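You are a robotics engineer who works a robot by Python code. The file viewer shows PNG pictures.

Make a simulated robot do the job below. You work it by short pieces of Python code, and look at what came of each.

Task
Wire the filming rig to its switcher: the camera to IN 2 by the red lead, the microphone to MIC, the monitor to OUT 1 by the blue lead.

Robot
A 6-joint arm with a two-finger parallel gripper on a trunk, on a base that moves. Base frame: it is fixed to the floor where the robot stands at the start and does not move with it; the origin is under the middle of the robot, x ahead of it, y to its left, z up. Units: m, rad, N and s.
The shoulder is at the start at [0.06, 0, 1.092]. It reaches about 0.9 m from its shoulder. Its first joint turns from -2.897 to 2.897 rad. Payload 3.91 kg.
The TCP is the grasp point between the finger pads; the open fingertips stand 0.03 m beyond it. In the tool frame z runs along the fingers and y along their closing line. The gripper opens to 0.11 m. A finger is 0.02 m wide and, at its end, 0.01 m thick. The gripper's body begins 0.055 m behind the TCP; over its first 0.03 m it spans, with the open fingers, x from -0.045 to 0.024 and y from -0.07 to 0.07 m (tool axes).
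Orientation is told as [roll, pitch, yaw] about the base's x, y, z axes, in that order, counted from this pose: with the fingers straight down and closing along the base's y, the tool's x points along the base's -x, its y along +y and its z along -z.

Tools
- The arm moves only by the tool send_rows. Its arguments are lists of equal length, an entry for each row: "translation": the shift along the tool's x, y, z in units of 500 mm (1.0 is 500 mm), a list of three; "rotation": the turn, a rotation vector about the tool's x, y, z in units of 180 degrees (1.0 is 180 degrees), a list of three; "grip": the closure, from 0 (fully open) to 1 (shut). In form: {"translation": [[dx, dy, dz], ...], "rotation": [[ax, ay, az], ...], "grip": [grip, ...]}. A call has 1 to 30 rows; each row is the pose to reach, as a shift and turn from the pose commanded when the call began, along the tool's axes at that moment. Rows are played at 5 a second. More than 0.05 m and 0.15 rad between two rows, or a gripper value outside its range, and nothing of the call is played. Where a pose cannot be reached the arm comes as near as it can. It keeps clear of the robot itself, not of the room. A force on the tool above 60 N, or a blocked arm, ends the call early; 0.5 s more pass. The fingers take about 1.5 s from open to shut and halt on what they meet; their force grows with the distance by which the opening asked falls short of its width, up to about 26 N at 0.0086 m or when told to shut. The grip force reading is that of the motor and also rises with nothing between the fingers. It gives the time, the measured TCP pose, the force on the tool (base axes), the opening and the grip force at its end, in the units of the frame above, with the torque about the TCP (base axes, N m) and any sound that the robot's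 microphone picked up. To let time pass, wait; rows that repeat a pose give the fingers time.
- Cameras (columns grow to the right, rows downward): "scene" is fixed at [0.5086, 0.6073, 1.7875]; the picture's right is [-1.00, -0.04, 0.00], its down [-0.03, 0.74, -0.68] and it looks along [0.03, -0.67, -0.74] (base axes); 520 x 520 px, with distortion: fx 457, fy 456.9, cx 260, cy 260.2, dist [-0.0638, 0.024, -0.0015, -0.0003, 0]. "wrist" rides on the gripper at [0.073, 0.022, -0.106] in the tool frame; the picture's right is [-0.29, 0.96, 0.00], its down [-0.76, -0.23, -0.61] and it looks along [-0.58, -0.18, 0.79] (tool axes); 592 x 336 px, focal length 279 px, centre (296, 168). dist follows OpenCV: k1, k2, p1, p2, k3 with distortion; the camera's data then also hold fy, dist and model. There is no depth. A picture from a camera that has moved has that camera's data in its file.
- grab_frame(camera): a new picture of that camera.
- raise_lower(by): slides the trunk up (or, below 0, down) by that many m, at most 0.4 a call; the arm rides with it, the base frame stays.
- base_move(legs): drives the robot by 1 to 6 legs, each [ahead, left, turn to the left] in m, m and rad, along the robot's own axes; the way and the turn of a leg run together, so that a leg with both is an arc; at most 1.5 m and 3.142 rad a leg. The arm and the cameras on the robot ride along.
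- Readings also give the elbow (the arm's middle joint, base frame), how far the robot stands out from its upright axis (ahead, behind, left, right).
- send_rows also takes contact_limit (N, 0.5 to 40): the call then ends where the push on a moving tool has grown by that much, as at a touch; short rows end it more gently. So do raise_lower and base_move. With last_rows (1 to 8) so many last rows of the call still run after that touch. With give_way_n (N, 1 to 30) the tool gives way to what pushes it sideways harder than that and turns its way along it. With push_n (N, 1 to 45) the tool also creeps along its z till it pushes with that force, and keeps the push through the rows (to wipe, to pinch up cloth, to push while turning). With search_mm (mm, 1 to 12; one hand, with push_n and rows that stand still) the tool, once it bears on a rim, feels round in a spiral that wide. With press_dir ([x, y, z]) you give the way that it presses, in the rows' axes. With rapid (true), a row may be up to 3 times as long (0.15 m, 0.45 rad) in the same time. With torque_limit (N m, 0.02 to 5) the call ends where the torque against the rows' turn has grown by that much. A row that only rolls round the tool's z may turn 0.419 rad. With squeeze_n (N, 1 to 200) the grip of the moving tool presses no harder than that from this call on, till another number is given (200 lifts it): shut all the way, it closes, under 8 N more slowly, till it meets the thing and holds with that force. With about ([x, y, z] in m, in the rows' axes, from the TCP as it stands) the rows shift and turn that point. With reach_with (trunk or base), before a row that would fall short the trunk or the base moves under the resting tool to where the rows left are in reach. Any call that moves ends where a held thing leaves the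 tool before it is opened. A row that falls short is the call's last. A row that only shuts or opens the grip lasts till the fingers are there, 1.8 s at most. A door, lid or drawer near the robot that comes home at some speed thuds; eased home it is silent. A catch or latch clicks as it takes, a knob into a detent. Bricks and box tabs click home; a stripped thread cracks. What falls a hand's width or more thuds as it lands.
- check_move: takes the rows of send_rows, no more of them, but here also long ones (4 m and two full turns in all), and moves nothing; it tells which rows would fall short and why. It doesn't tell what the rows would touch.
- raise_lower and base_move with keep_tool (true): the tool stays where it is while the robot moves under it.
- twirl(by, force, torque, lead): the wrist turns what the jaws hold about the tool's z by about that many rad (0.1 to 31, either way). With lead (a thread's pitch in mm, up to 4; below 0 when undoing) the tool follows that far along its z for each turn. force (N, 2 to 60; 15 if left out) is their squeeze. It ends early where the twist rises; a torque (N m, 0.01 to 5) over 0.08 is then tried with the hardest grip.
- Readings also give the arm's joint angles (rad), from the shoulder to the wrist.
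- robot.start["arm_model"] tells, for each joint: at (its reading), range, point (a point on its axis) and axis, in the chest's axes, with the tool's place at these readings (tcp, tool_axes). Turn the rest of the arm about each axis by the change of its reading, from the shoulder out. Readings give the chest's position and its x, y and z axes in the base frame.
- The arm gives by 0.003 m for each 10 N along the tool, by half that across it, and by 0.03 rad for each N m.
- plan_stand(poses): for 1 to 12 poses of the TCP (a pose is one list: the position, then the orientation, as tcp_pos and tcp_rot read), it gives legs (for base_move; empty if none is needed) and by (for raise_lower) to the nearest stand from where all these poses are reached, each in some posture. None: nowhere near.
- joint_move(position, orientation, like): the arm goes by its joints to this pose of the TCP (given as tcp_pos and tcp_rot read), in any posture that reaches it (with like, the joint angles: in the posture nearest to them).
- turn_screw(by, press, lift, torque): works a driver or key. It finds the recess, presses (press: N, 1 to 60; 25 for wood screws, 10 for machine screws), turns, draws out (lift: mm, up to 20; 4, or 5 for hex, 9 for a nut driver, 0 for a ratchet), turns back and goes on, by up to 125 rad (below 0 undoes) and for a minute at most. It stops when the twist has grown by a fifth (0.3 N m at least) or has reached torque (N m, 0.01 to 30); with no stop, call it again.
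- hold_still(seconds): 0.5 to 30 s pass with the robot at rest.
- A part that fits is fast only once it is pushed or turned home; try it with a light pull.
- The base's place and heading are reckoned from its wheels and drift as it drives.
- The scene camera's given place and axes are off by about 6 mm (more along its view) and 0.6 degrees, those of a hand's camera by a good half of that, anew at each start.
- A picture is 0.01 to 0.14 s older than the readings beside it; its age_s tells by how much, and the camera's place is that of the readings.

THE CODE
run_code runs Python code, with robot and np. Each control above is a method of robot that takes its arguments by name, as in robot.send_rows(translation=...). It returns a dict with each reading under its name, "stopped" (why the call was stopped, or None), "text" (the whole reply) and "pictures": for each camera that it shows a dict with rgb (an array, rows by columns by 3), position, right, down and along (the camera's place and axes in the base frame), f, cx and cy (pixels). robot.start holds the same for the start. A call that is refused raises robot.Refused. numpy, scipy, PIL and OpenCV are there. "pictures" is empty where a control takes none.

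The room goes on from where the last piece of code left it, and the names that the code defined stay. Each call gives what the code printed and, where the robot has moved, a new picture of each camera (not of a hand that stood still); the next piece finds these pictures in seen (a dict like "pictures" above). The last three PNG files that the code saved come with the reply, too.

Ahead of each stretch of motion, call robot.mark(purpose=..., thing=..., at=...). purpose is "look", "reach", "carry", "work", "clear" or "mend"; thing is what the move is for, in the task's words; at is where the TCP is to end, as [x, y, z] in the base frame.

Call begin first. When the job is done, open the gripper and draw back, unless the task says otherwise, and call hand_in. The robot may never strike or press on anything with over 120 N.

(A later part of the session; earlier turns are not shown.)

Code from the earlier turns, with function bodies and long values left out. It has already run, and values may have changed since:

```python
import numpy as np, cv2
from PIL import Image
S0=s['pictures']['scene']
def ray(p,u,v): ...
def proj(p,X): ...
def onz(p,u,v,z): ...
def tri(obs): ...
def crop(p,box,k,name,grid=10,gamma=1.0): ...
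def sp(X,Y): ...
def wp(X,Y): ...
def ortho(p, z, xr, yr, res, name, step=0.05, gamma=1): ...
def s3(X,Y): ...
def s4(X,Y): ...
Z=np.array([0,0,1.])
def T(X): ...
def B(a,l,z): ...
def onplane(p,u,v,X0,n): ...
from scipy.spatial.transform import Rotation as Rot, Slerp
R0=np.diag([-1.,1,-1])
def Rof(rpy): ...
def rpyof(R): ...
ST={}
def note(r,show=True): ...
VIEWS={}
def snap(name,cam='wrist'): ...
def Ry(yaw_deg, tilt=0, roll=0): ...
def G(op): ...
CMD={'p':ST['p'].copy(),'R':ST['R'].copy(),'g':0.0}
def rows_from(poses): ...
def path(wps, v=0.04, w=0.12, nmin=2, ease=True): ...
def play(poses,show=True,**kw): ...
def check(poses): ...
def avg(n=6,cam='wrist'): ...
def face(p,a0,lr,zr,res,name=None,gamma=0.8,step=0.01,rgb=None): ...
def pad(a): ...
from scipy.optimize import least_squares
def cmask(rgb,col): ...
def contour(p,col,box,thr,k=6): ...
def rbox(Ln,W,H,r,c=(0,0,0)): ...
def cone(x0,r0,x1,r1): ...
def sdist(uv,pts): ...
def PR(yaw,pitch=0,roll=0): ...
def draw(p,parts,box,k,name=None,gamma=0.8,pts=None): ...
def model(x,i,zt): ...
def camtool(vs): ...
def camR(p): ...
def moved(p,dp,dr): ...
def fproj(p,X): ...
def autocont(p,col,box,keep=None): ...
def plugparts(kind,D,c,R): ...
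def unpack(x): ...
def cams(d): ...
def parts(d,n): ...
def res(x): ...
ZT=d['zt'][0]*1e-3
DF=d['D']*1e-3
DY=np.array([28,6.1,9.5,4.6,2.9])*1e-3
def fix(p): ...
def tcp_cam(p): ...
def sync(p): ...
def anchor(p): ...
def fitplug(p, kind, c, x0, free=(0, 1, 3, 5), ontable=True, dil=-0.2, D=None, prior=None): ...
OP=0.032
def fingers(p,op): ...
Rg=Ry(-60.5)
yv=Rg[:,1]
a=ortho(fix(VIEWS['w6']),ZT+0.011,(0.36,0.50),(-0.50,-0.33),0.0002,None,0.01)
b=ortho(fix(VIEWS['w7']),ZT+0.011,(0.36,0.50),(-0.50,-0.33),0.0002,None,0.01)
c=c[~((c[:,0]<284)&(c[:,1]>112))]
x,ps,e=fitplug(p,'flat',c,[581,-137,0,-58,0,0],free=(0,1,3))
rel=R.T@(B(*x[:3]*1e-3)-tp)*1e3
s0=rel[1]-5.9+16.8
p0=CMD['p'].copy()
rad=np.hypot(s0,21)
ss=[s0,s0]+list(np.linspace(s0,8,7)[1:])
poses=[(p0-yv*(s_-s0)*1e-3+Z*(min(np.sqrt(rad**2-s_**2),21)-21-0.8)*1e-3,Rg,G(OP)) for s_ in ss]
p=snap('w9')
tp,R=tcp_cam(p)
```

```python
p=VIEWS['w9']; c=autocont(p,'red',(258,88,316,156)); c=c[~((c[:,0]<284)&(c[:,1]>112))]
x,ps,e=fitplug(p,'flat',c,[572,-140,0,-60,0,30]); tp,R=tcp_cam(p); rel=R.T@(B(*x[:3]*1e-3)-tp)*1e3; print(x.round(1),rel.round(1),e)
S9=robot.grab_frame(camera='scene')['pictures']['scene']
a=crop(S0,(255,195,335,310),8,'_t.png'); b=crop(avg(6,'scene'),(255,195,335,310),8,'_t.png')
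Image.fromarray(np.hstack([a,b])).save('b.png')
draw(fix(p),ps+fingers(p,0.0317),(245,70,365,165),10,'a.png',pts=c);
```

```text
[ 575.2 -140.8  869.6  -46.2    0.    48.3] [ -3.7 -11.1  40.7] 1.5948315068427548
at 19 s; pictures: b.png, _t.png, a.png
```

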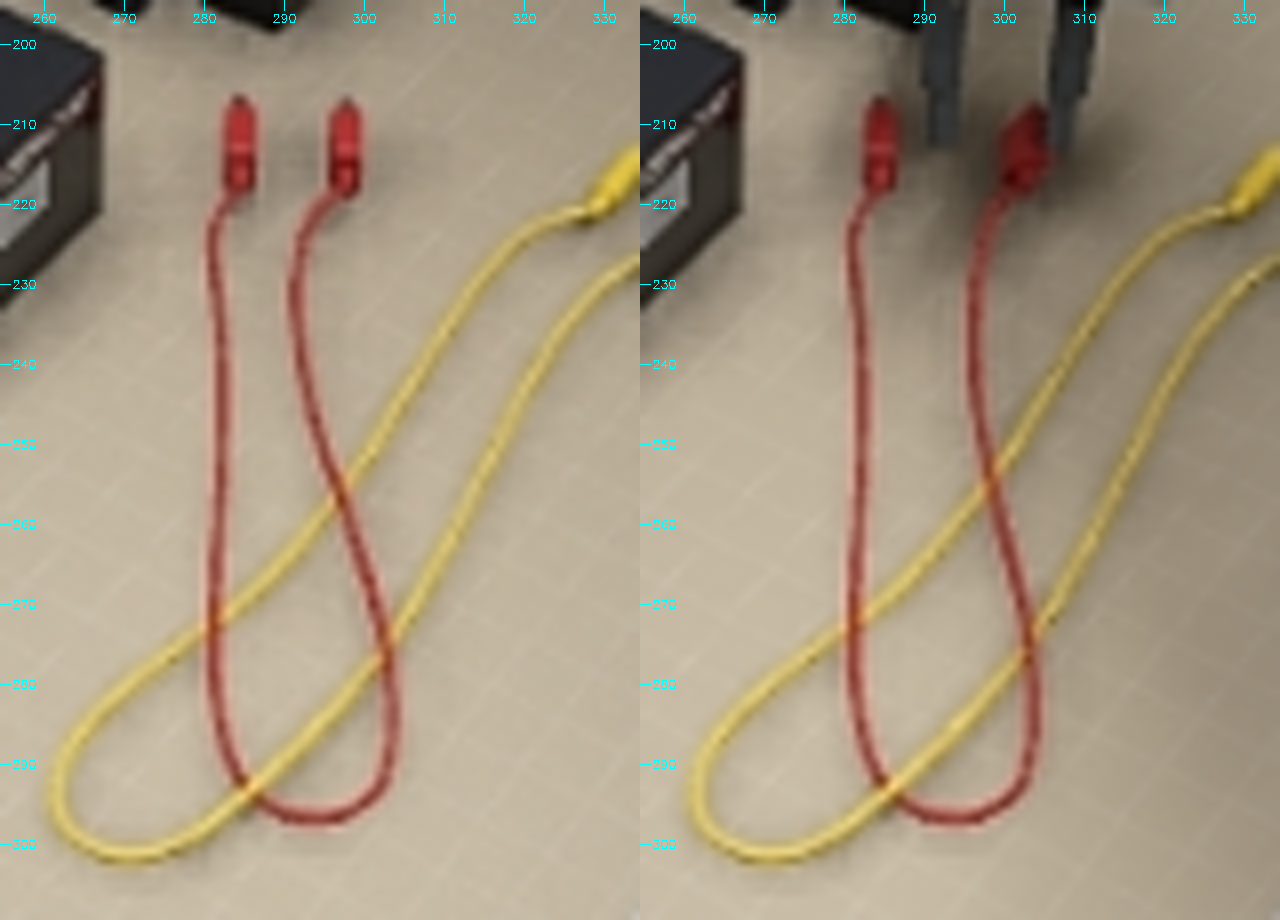

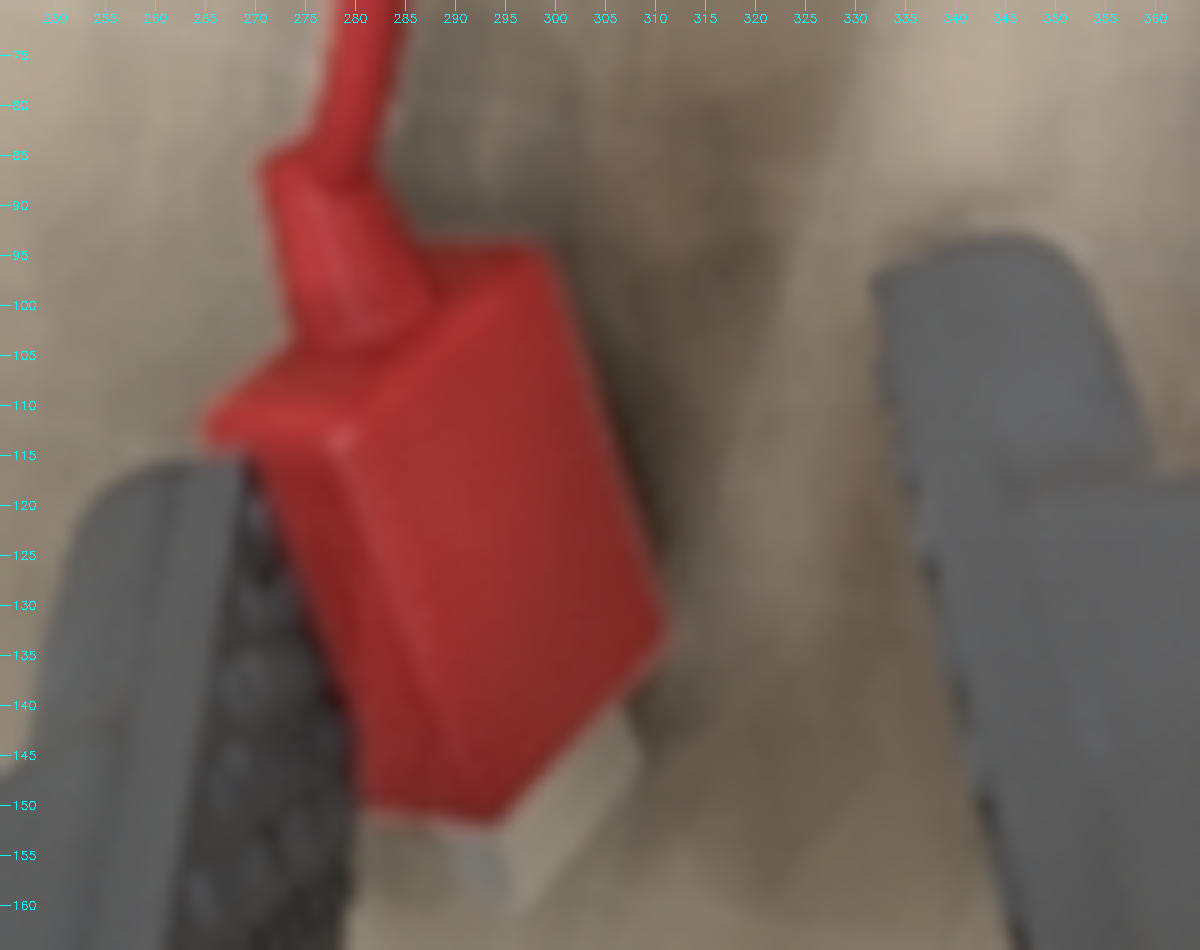

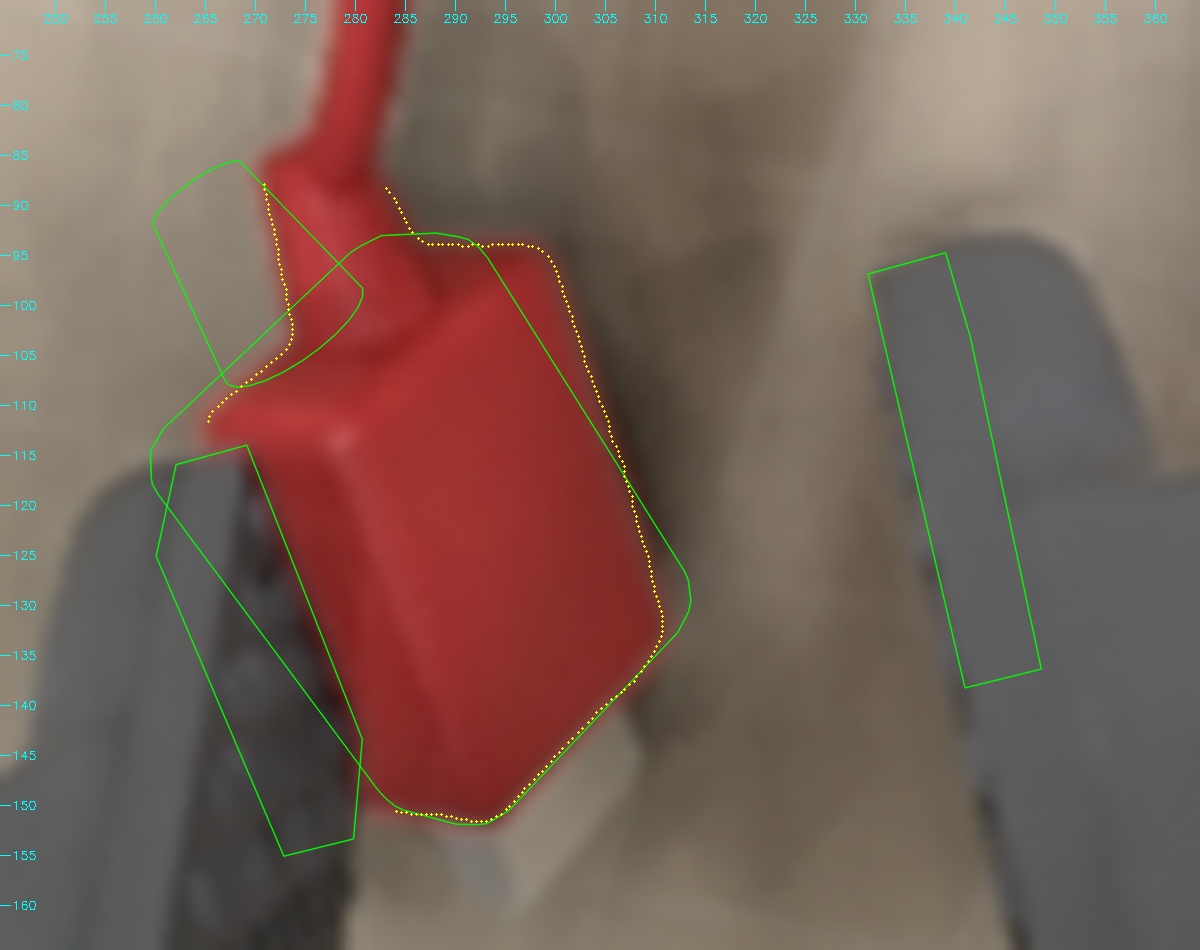

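```python
def fitplug(p,kind,c,x0,free=(0,1,3,5),ontable=True,dil=-0.3,D=None,cam=None):
    cam=fix(p) if cam is None else cam; x0=np.array(x0,float); free=list(free); D=(DF if kind=='flat' else DY) if D is None else D
    base=plugparts(kind,D,np.zeros(3),np.eye(3))
    def mk(y):
        x=x0.copy(); x[free]=y; R=PR(*x[3:]); ps=[X@R.T for X in base]
        if ontable: x[2]=(ZT-ps[0][:,2].min())*1e3
        return x,[X+B(*x[:3]*1e-3) for X in ps]
    def res(y):
        x,ps=mk(y); return np.minimum(*[sdist(fproj(cam,X),c) for X in ps])-dil
    best=None
    for da,dl in((0,0),(4,0),(-4,0),(0,4),(0,-4)):
        y=x0.copy(); y[0]+=da; y[1]+=dl
        f=least_squares(res,y[free],loss='soft_l1',f_scale=1.0,max_nfev=25)
        if best is None or f.cost<best.cost: best=f
    f=least_squares(res,best.x,loss='cauchy',f_scale=0.5)
    x,ps=mk(f.x); return x,ps,np.median(np.abs(f.fun))
x,ps,e=fitplug(p,'flat',c,[576,-138,0,-60,0,30]); rel=R.T@(B(*x[:3]*1e-3)-tp)*1e3; print(x.round(1),rel.round(1),e)
ph=np.radians(x[5]); piv=rel[1]-(5.9*np.cos(ph)-10.5*np.sin(ph)); s0=piv+16.8; print('s now',s0)
CMD['R']=Rg; CMD['p']=(tp+ST['p'])/2; p0=CMD['p'].copy()
rad=np.hypot(s0,21); t0=np.arctan2(s0,21)
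arc=[(rad*np.sin(t),rad*np.cos(t)) for t in np.linspace(t0,np.radians(48),5)[1:]]+[(18,12),(19.5,9),(20.5,6),(21,4)]
print(np.round(arc,1))
poses=[(p0-yv*(s_-s0)*1e-3+Z*(h-21)*1e-3,Rg,G(OP)) for s_,h in arc]
robot.mark(purpose='work',thing='red lead',at=poses[-1][0].tolist())
r=play(poses,push_n=5)
p=snap('w10'); p['rgb']=avg(); tp,R=tcp_cam(p); print(T(tp).round(4),rpyof(R).round(4),T(CMD['p']).round(4))
crop(p,(220,30,440,200),6,'a.png');
```

```text
[ 576.3 -140.3  870.2  -59.5    0.    39. ] [-3.8 -9.9 40.2] 0.21854038849177188
s now 8.972194224868893
[[11.2 19.9]
 [13.3 18.6]
 [15.2 17. ]
 [17.  15.3]
 [18.  12. ]
 [19.5  9. ]
 [20.5  6. ]
 [21.   4. ]]
t 20.5 T [ 0.5736 -0.1386  0.8896] rot [-1.00e-03  0.00e+00 -1.62e+00] F [ 0.   2.  10.1] Tq [ 0.03  0.01 -0.01] open 0.0316 gf 0.1 stopped None
   joint angles: [0.702, 1.089, 0.0, 1.0, 0.0, 1.052, 0.337] | joints allow a turn about the tool's z of: [2.618, -3.316]
[ 0.5736 -0.1368  0.8911] [ 1.2000e-03 -0.0000e+00 -1.6176e+00] [ 0.5736 -0.1386  0.8896]
at 21 s; pictures: scene, wrist, a.png
```

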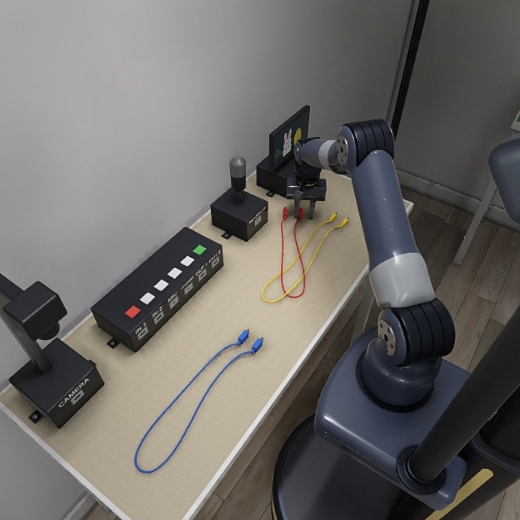

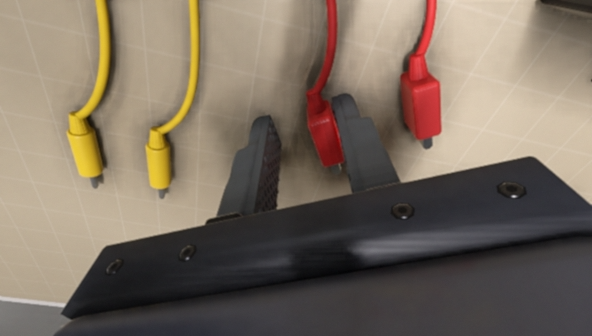

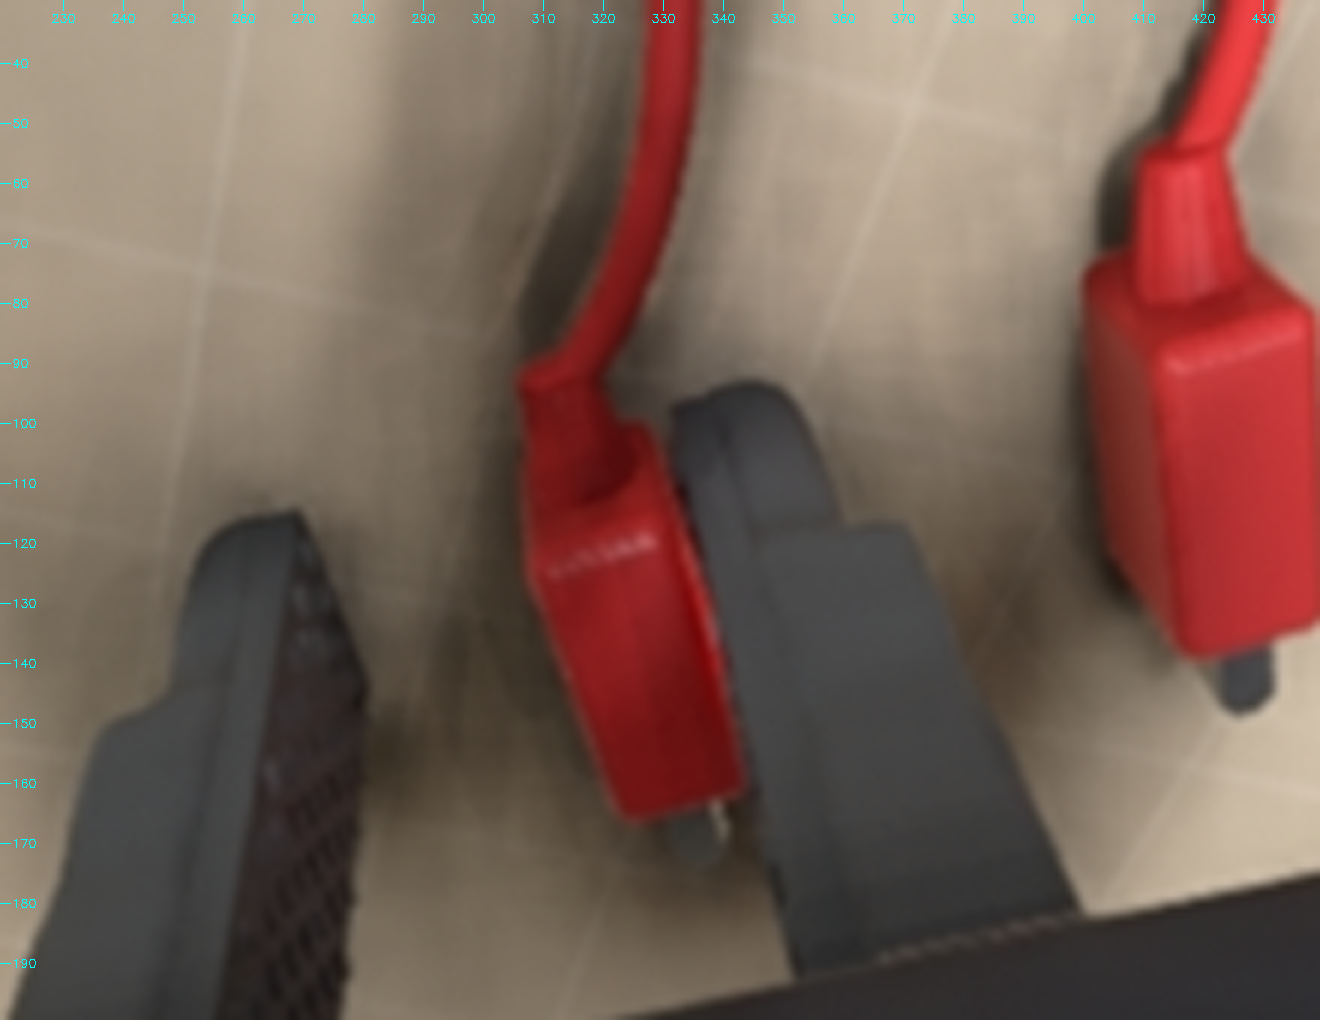

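```python
ZT=0.860
sets=[]
p=VIEWS['w9']; c=autocont(p,'red',(258,88,316,156)); c=c[~((c[:,0]<284)&(c[:,1]>112))]; sets.append((p,c,[576.3,-140.3,870.2,-59.5,0,39],(0,1,3,5)))
p=VIEWS['w7']; sets.append((p,autocont(p,'red',(295,84,338,156)),[581.1,-135.4,870,-59,0,0],(0,1,3)))
p=VIEWS['w10']; sets.append((p,autocont(p,'red',(392,57,448,146)),[623,-110,870,-58,0,0],(0,1,3)))
p=VIEWS['w5']; sets.append((p,autocont(p,'red',(412,32,465,115)),[623,-110,870,-58,0,0],(0,1,3)))
p=VIEWS['w4']; c=autocont(p,'red',(380,48,430,130)); c=c[~((c[:,0]<403)&(c[:,1]>108))]; sets.append((p,c,[623,-110,870,-58,0,0],(0,1,3)))
def res(y):
    D=y[:7]*1e-3; dil=y[7]; i=8; out=[[(dil+0.2)/0.2]]
    base=plugparts('flat',D,np.zeros(3),np.eye(3))
    for p,c,x0,fr in sets:
        x=np.array(x0,float); x[list(fr)]=y[i:i+len(fr)]; i+=len(fr)
        R=PR(*x[3:]); ps=[X@R.T for X in base]; x[2]=(ZT-ps[0][:,2].min())*1e3
        cam=fix(p); out.append(np.minimum(*[sdist(fproj(cam,X+B(*x[:3]*1e-3)),c[::3]) for X in ps])-dil)
    return np.concatenate(out)
y0=np.r_[DF*1e3,-0.2,np.concatenate([np.array(x0,float)[list(fr)] for _,_,x0,fr in sets])]
f=least_squares(res,y0,loss='soft_l1',f_scale=0.3,max_nfev=30); print(f.x.round(2),np.median(np.abs(f.fun)))
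DF=f.x[:7]*1e-3
p=VIEWS['w10']; c=autocont(p,'red',(300,94,348,172))
x,ps,e=fitplug(p,'flat',c,[581,-135,0,-60,0,0],free=(0,1,3),dil=f.x[7]); tp,R=tcp_cam(p); rel=R.T@(B(*x[:3]*1e-3)-tp)*1e3; print(x.round(1),rel.round(1),e)
draw(fix(p),ps+fingers(p,0.0317),(245,80,365,185),10,'a.png',pts=c);
```

```text
[ 2.8270e+01  1.1930e+01  2.1490e+01  2.8500e+00  9.3300e+00  4.4100e+00
  3.0200e+00 -2.4000e-01  5.7628e+02 -1.3984e+02 -5.9420e+01  3.7400e+01
  5.8085e+02 -1.3548e+02 -5.9520e+01  6.2355e+02 -1.0993e+02 -5.7990e+01
  6.2319e+02 -1.0976e+02 -5.7780e+01  6.2334e+02 -1.1084e+02 -5.8100e+01] 0.1966894876330484
[ 584.2 -135.9  870.7  -57.8    0.     0. ] [-4.5  9.6 20.3] 0.2516401884265035
at 21 s; pictures: _t.png, a.png
```

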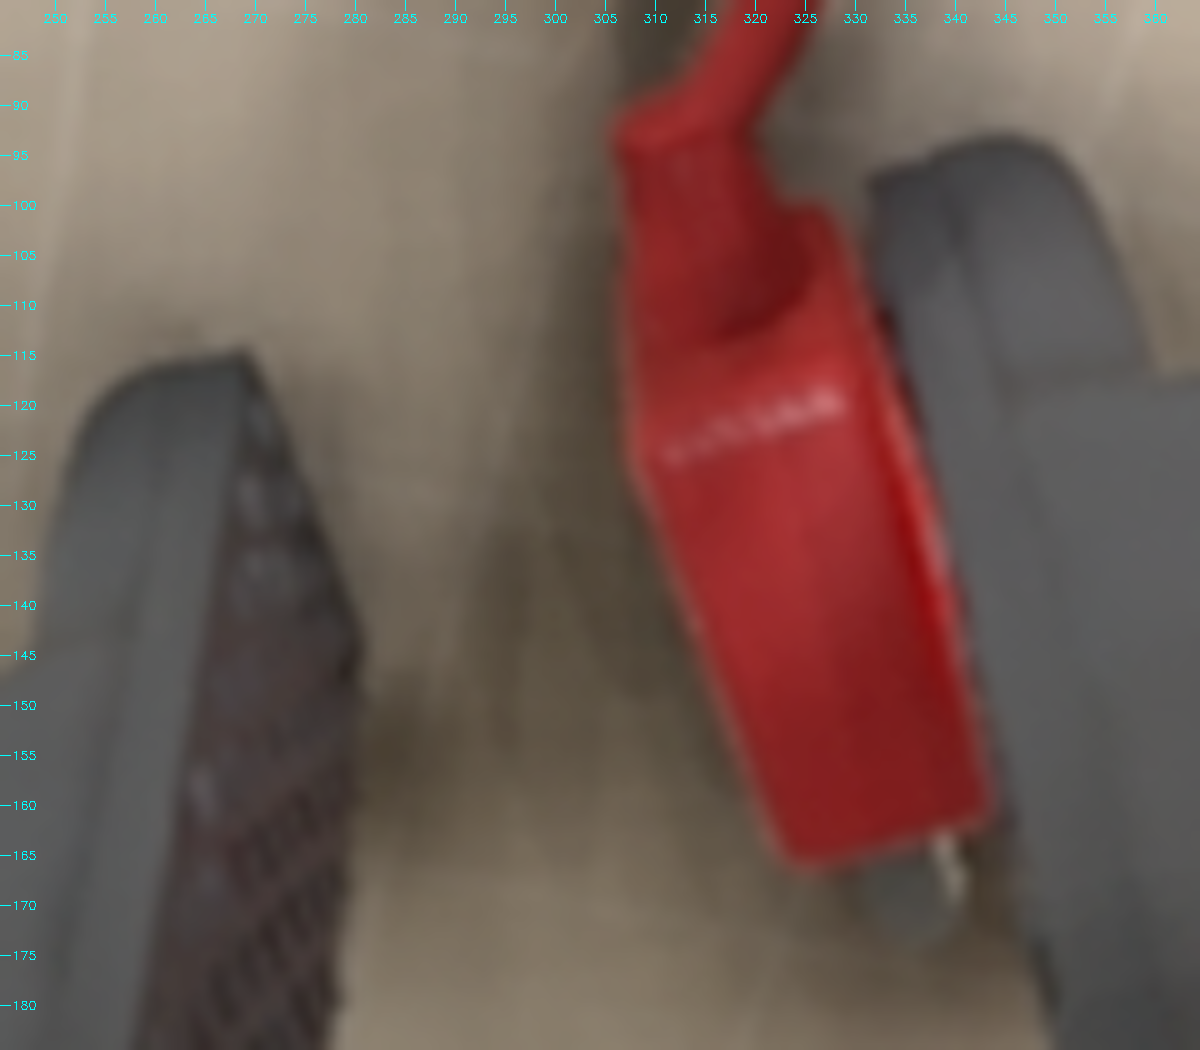

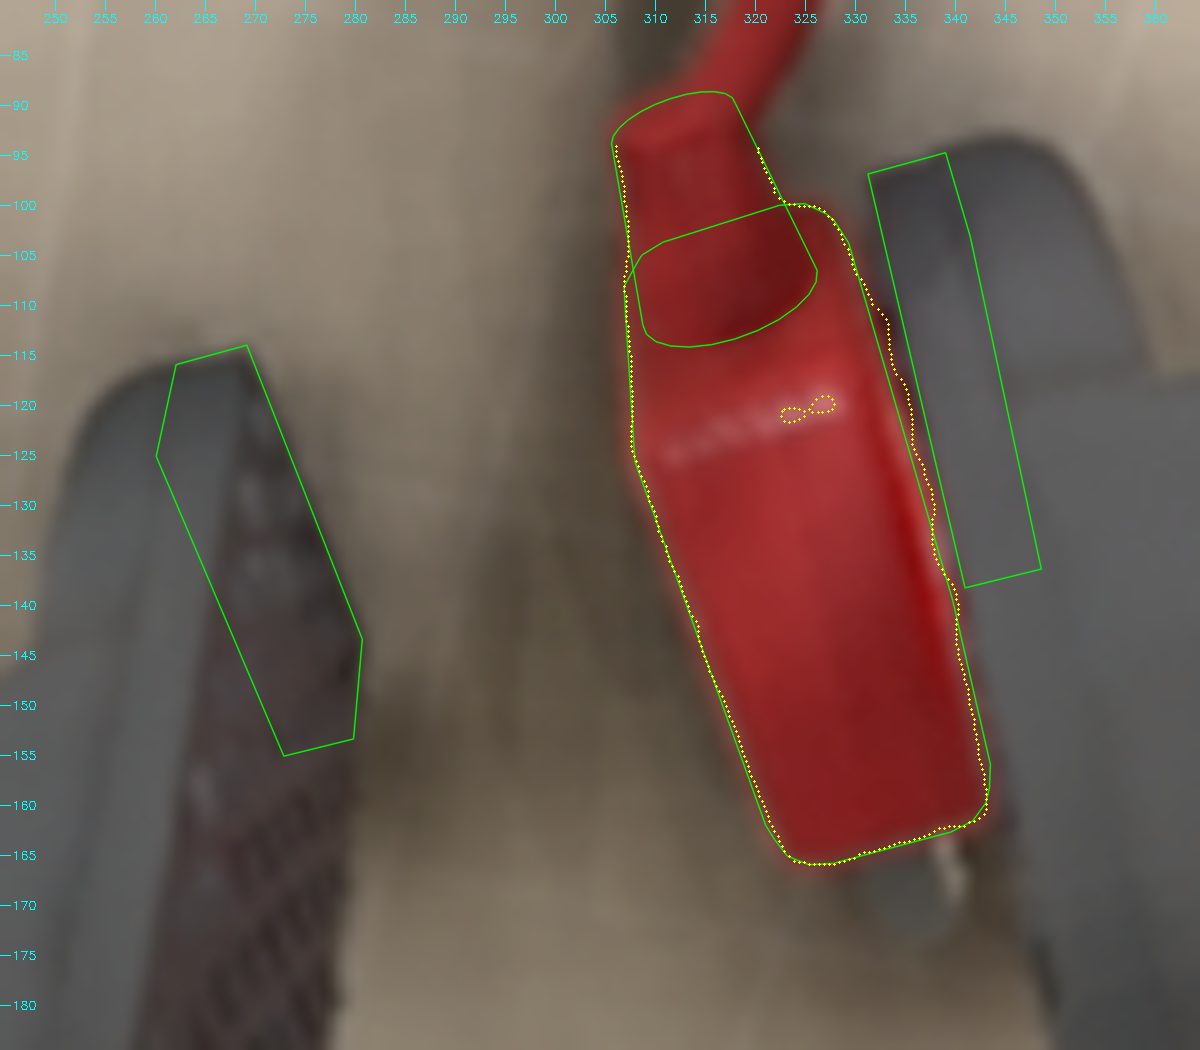

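```python
DIL=f.x[7]; HP=0.0206; WP=0.0116
def edgepose(piv,yaw,s_,h,rho,op,sgn=1,tilt=0):
    # pose that puts the inner tip edge of the 'far' finger at (s_,h) mm from the plug's pivot edge
    R=Ry(yaw,tilt,sgn*rho); side=Ry(yaw)[:,1]*sgn
    F=piv+side*s_*1e-3+Z*h*1e-3
    return (F-R@np.array([0,sgn*(op/2+0.0005),0.030]),R,G(op))
def pivot(x,sgn=1,back=0.002):
    R=Ry(x[3]); return B(x[0]*1e-3,x[1]*1e-3,ZT)+R[:,1]*sgn*WP/2+R[:,0]*back
CMD['R']=Rg; CMD['p']=(tp+ST['p'])/2-Z*0.003
yaw=-58.3; x[3]=yaw; piv=pivot(x); OP=0.024
poses=[edgepose(piv,yaw,*q) for q in ((1.5,7,0,0.032),(2.5,17,4,0.029),(1,23.5,11,0.026),(-2.5,24,17,OP),(-4.5,23,20,OP))]
check(poses)
robot.mark(purpose='mend',thing='red lead',at=poses[-1][0].tolist())
r=play(poses)
def look(name,box=(220,30,440,200),k=6):
    p=snap(name); p['rgb']=avg(); tp,R=tcp_cam(p); print('cam tcp',T(tp).round(4),rpyof(R).round(4),'cmd',T(CMD['p']).round(4),rpyof(CMD['R']).round(4))
    if box: crop(p,box,k,'a.png')
    return p,tp,R
p,tp,R=look('w11')
```

```text
every row is in reach
t 21.8 T [ 0.5623 -0.1476  0.9067] rot [ 0.347 -0.004 -1.581] F [-0.9  0.1  0.8] Tq [0.02 0.   0.01] open 0.0236 gf 0.1 stopped None
   joint angles: [0.841, 1.038, 0.0, 1.091, 0.412, 0.99, -0.066] | joints allow a turn about the tool's z of: [2.967, -2.793]
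cam tcp [ 0.5635 -0.1457  0.9069] [ 0.3476 -0.005  -1.5801] cmd [ 0.5655 -0.1451  0.9069] [ 0.3491  0.     -1.5848]
at 22 s; pictures: scene, wrist, a.png
```

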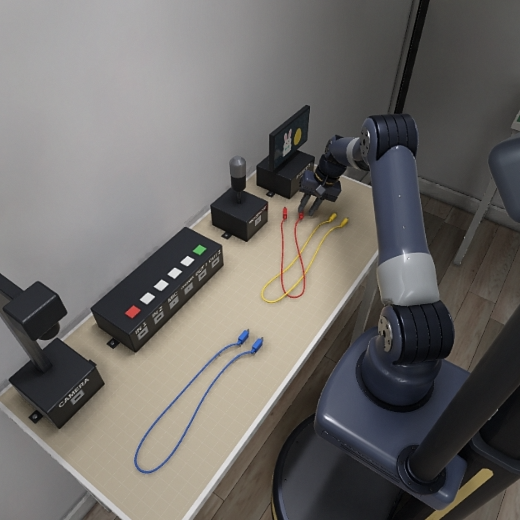

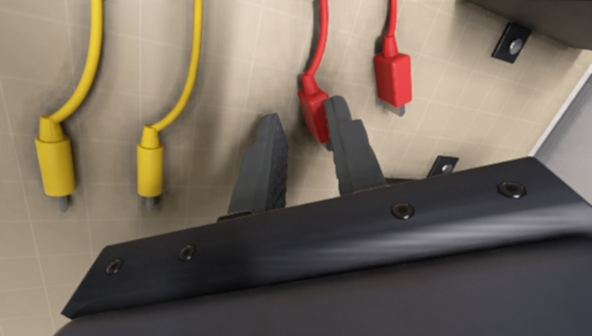

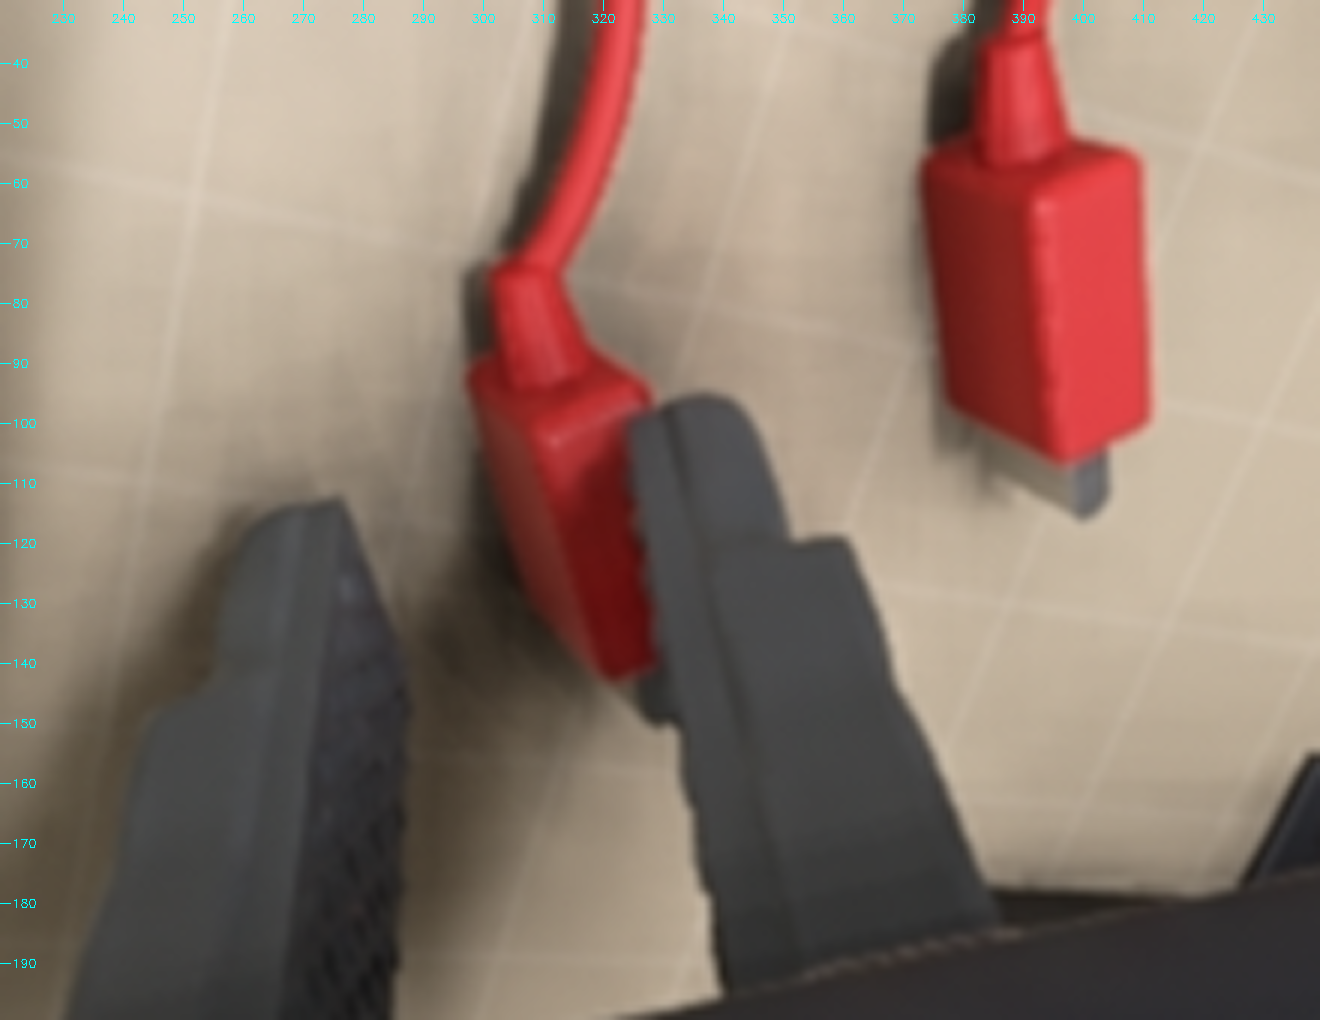

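```python
c=autocont(p,'red',(292,76,334,148)); c=c[~((c[:,0]>321)&(c[:,1]>97))]
x,ps,e=fitplug(p,'flat',c,[584,-136,0,-58,0,0],free=(0,1,3),dil=DIL); print(x.round(1),e)
def edge_now(tp,R,op,piv,yaw,sgn=1):
    F=tp+R@np.array([0,sgn*(op/2+0.0005),0.030]); d_=F-piv; Rq=Ry(yaw)
    return np.array([d_@Rq[:,1]*sgn,d_[2],d_@Rq[:,0]])*1e3
print('edge s,h,back',edge_now(tp,R,0.0236,pivot(x),x[3]))
draw(fix(p),ps+fingers(p,0.0236),(255,60,365,165),10,'a.png',pts=c);
```

```text
[ 582.5 -137.4  870.7  -57.5    0.     0. ] 0.26970876788332987
edge s,h,back [-4.51598195 22.90833993  0.89671021]
at 22 s; pictures: _t.png, a.png
```

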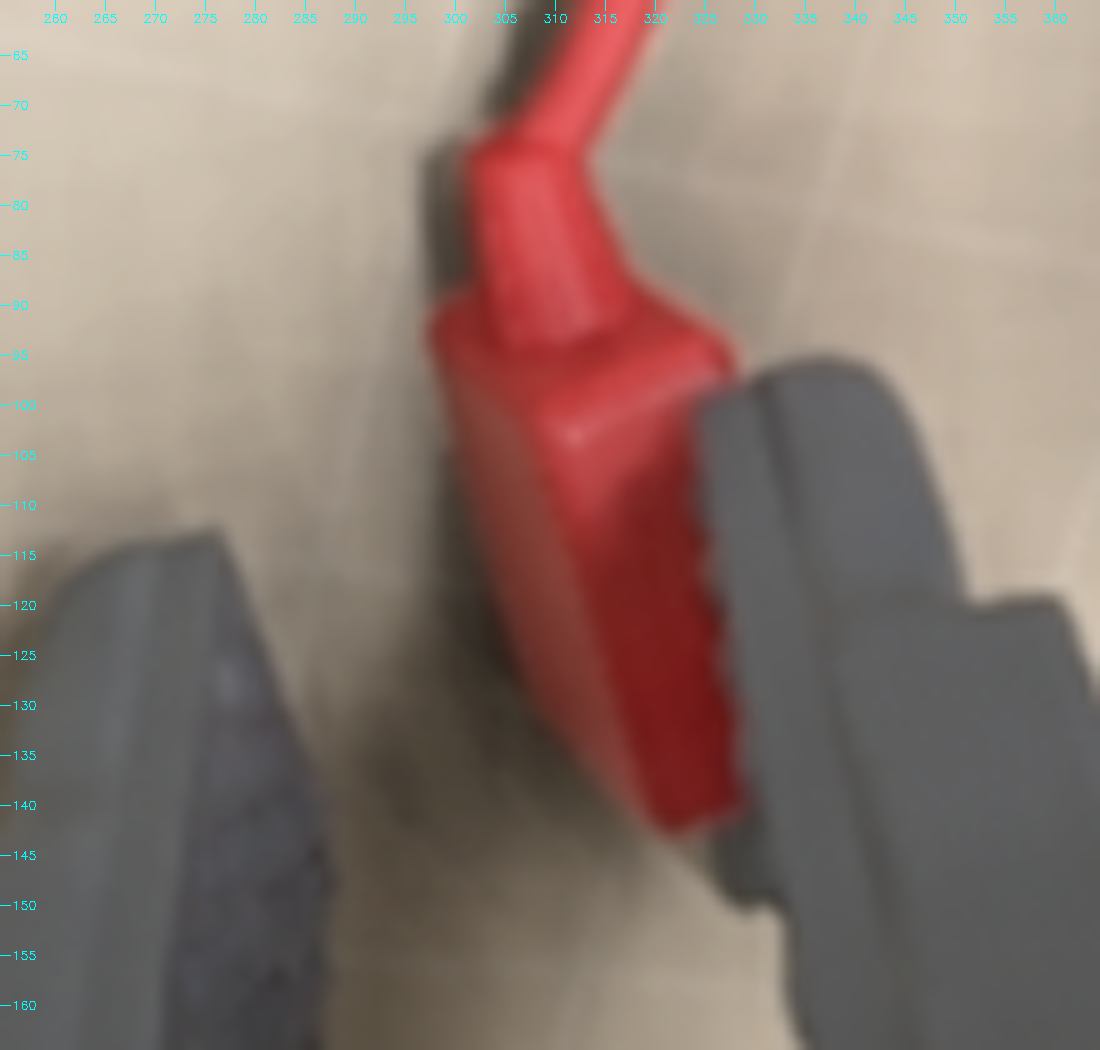

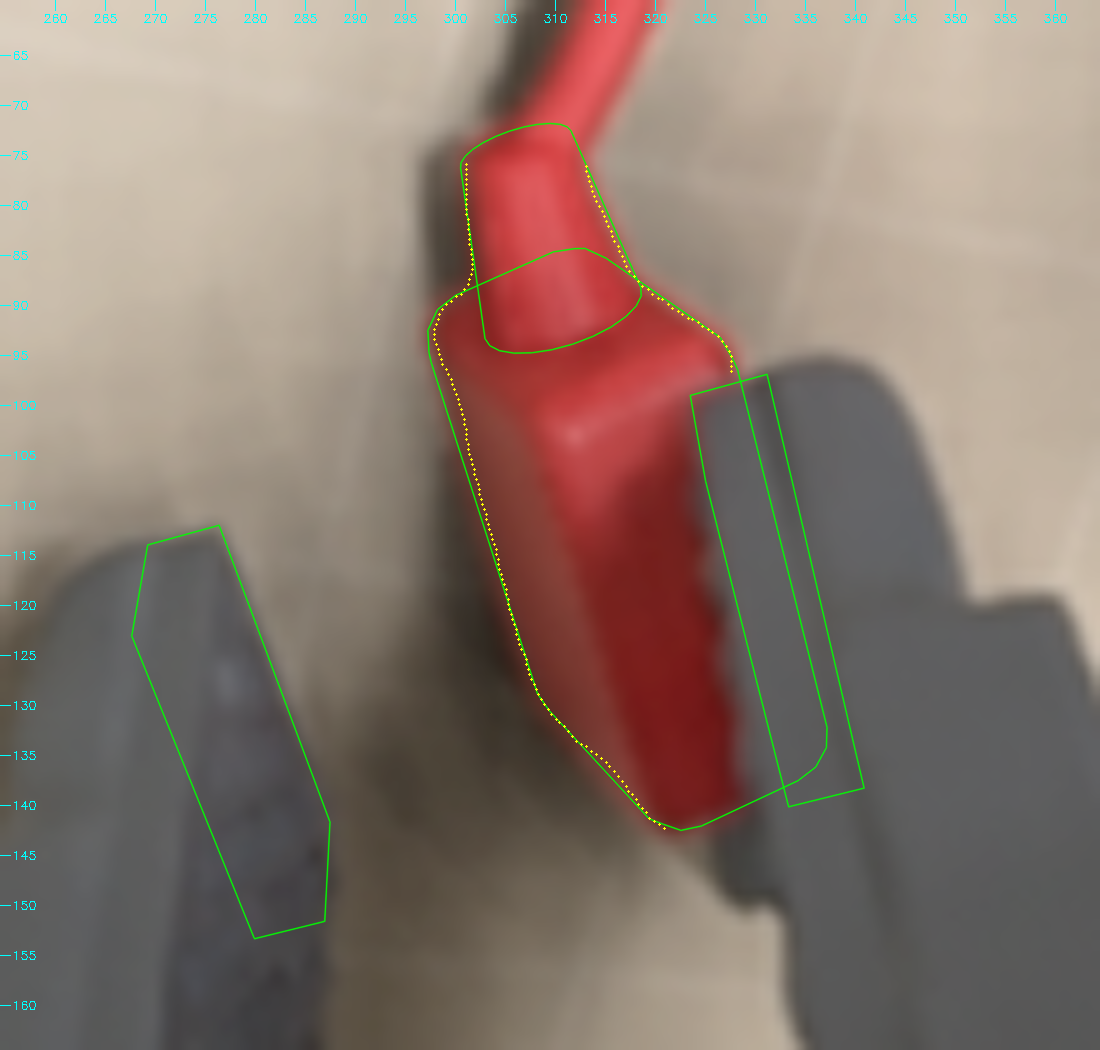

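```python
def roll_plug(piv,yaw,u0=-4.5,sgn=1,rho=20,OP=0.024,pre=1.2,send=16.0,tilt=0):
    rad=np.hypot(u0,HP*1e3)-pre; t0=np.arcsin(u0/rad); t1=np.arcsin(send/rad)
    arc=[(u0,HP*1e3-pre)]*2+[(rad*np.sin(t),rad*np.cos(t)) for t in np.linspace(t0,t1,9)[1:]]
    poses=[edgepose(piv,yaw,s_,h,rho,OP,sgn,tilt) for s_,h in arc]
    pe,Re,_=poses[-1]
    poses+=[(pe+Re[:,1]*sgn*0.001,Re,G(0.0175))]
    return poses
CMD['p']=tp.copy(); CMD['R']=Rot.from_matrix([R,ST['R']]).mean().as_matrix()
yaw=-57.8; x[3]=yaw; piv=pivot(x,back=0.0025)
poses=roll_plug(piv,yaw)
robot.mark(purpose='work',thing='red lead',at=poses[-1][0].tolist())
r=play(poses,push_n=5,press_dir=(CMD['R'].T@-Z).tolist())
p,tp,R=look('w12')
print('edge',edge_now(tp,R,r['opening'],piv,yaw))
```

```text
t 24.7 T [ 0.5817 -0.1373  0.8953] rot [ 3.480e-01  1.000e-03 -1.581e+00] F [-2.5 -1.1  3.6] Tq [-0.09  0.06  0.  ] open 0.0226 gf 15.2 stopped None
   joint angles: [0.805, 1.072, 0.0, 1.059, 0.412, 0.984, -0.03] | joints allow a turn about the tool's z of: [2.967, -2.967]
cam tcp [ 0.582  -0.1357  0.8961] [ 0.3486  0.0035 -1.5796] cmd [ 0.5817 -0.1373  0.8953] [ 3.480e-01  1.000e-03 -1.581e+00]
edge [15.98509537 11.96179593 -0.75654122]
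at 25 s; pictures: scene, wrist, a.png
```

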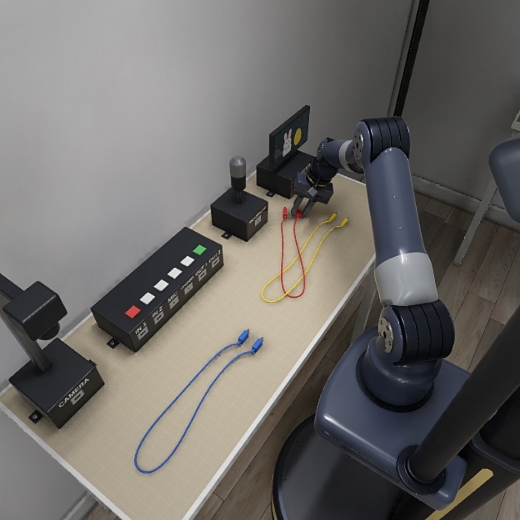

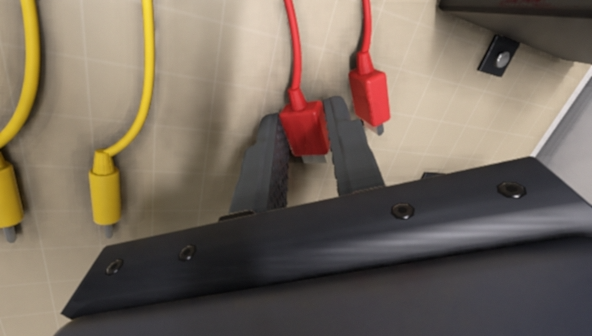

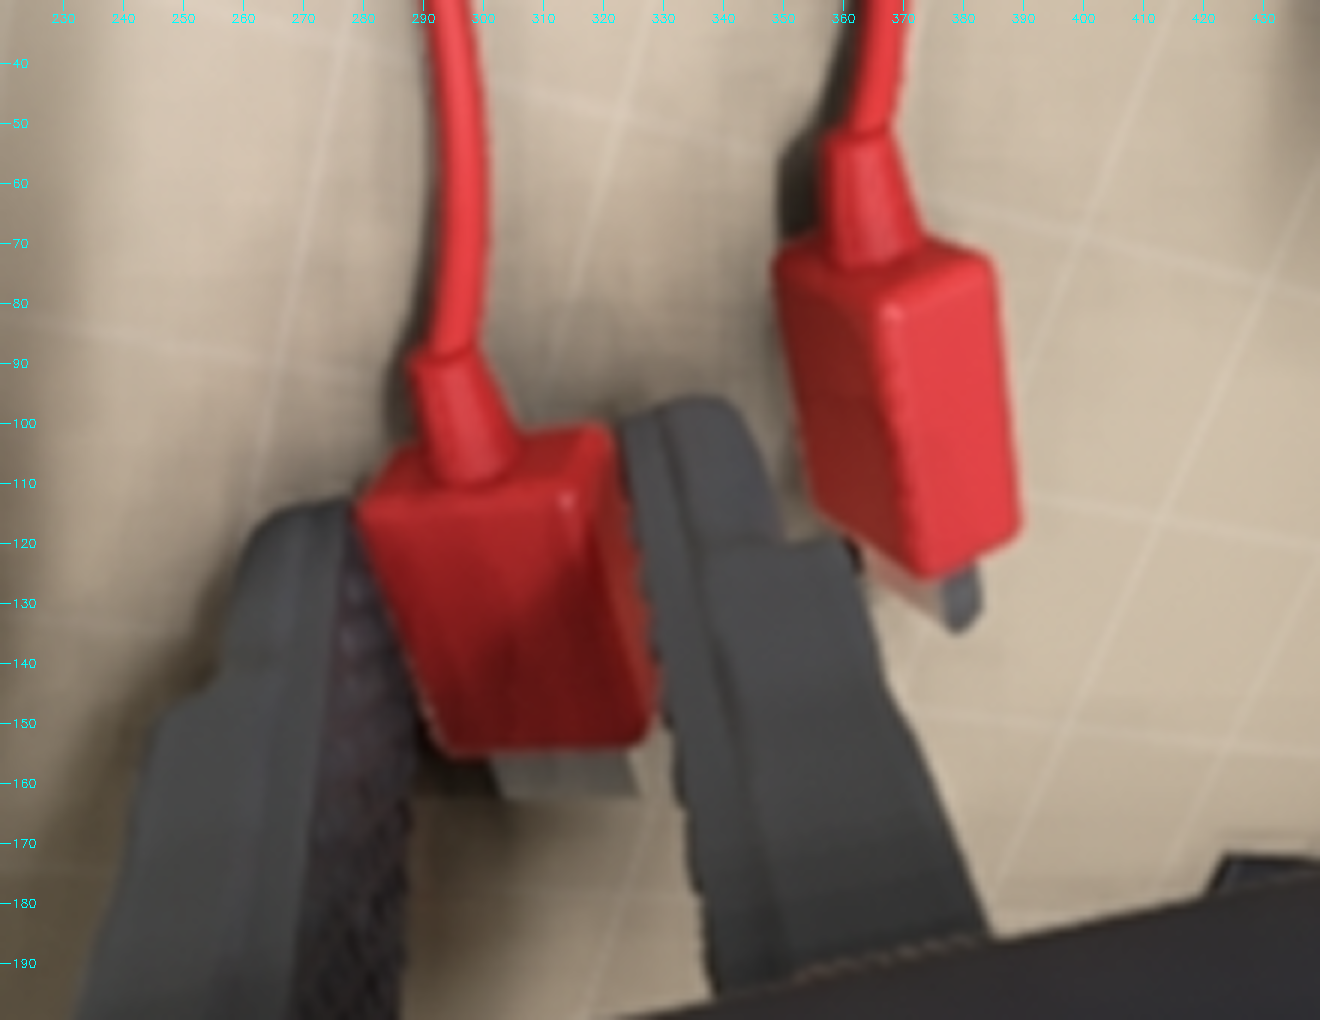

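```python
c=autocont(p,'red',(274,91,333,160))
x,ps,e=fitplug(p,'flat',c,[595,-130,0,-58,0,-55],free=(0,1,3,5),dil=DIL); print(x.round(1),e)
def intool(x,tp,R):
    Rp=PR(*x[3:]); M=R0@(R.T@Rp)   # forward, left, up of the tool
    e=Rot.from_matrix(M).as_euler('ZYX',degrees=True)
    return (R.T@(B(*x[:3]*1e-3)-tp)*1e3).round(1),(e*[1,-1,1]).round(1)
print(intool(x,tp,R))
x2,ps2,e=fitplug(p,'flat',c,x,free=(0,1,2,3,4,5),ontable=False,dil=DIL); print(x2.round(1),e,intool(x2,tp,R))
draw(fix(p),ps+fingers(p,0.0226),(255,70,365,175),10,'a.png',pts=c);
```

```text
[ 591.3 -133.7  870.2  -58.2    0.   -51.7] 0.3076316417816004
(array([-3.3, -0.4, 27.5]), array([ -0.2,   0.3, -71.7]))
[ 5.915e+02 -1.338e+02  8.698e+02 -5.820e+01 -8.000e-01 -5.190e+01] 0.3055224628477019 (array([-3.5, -0.5, 27.8]), array([ -0.4,  -0.5, -71.9]))
at 25 s; pictures: _t.png, a.png
```

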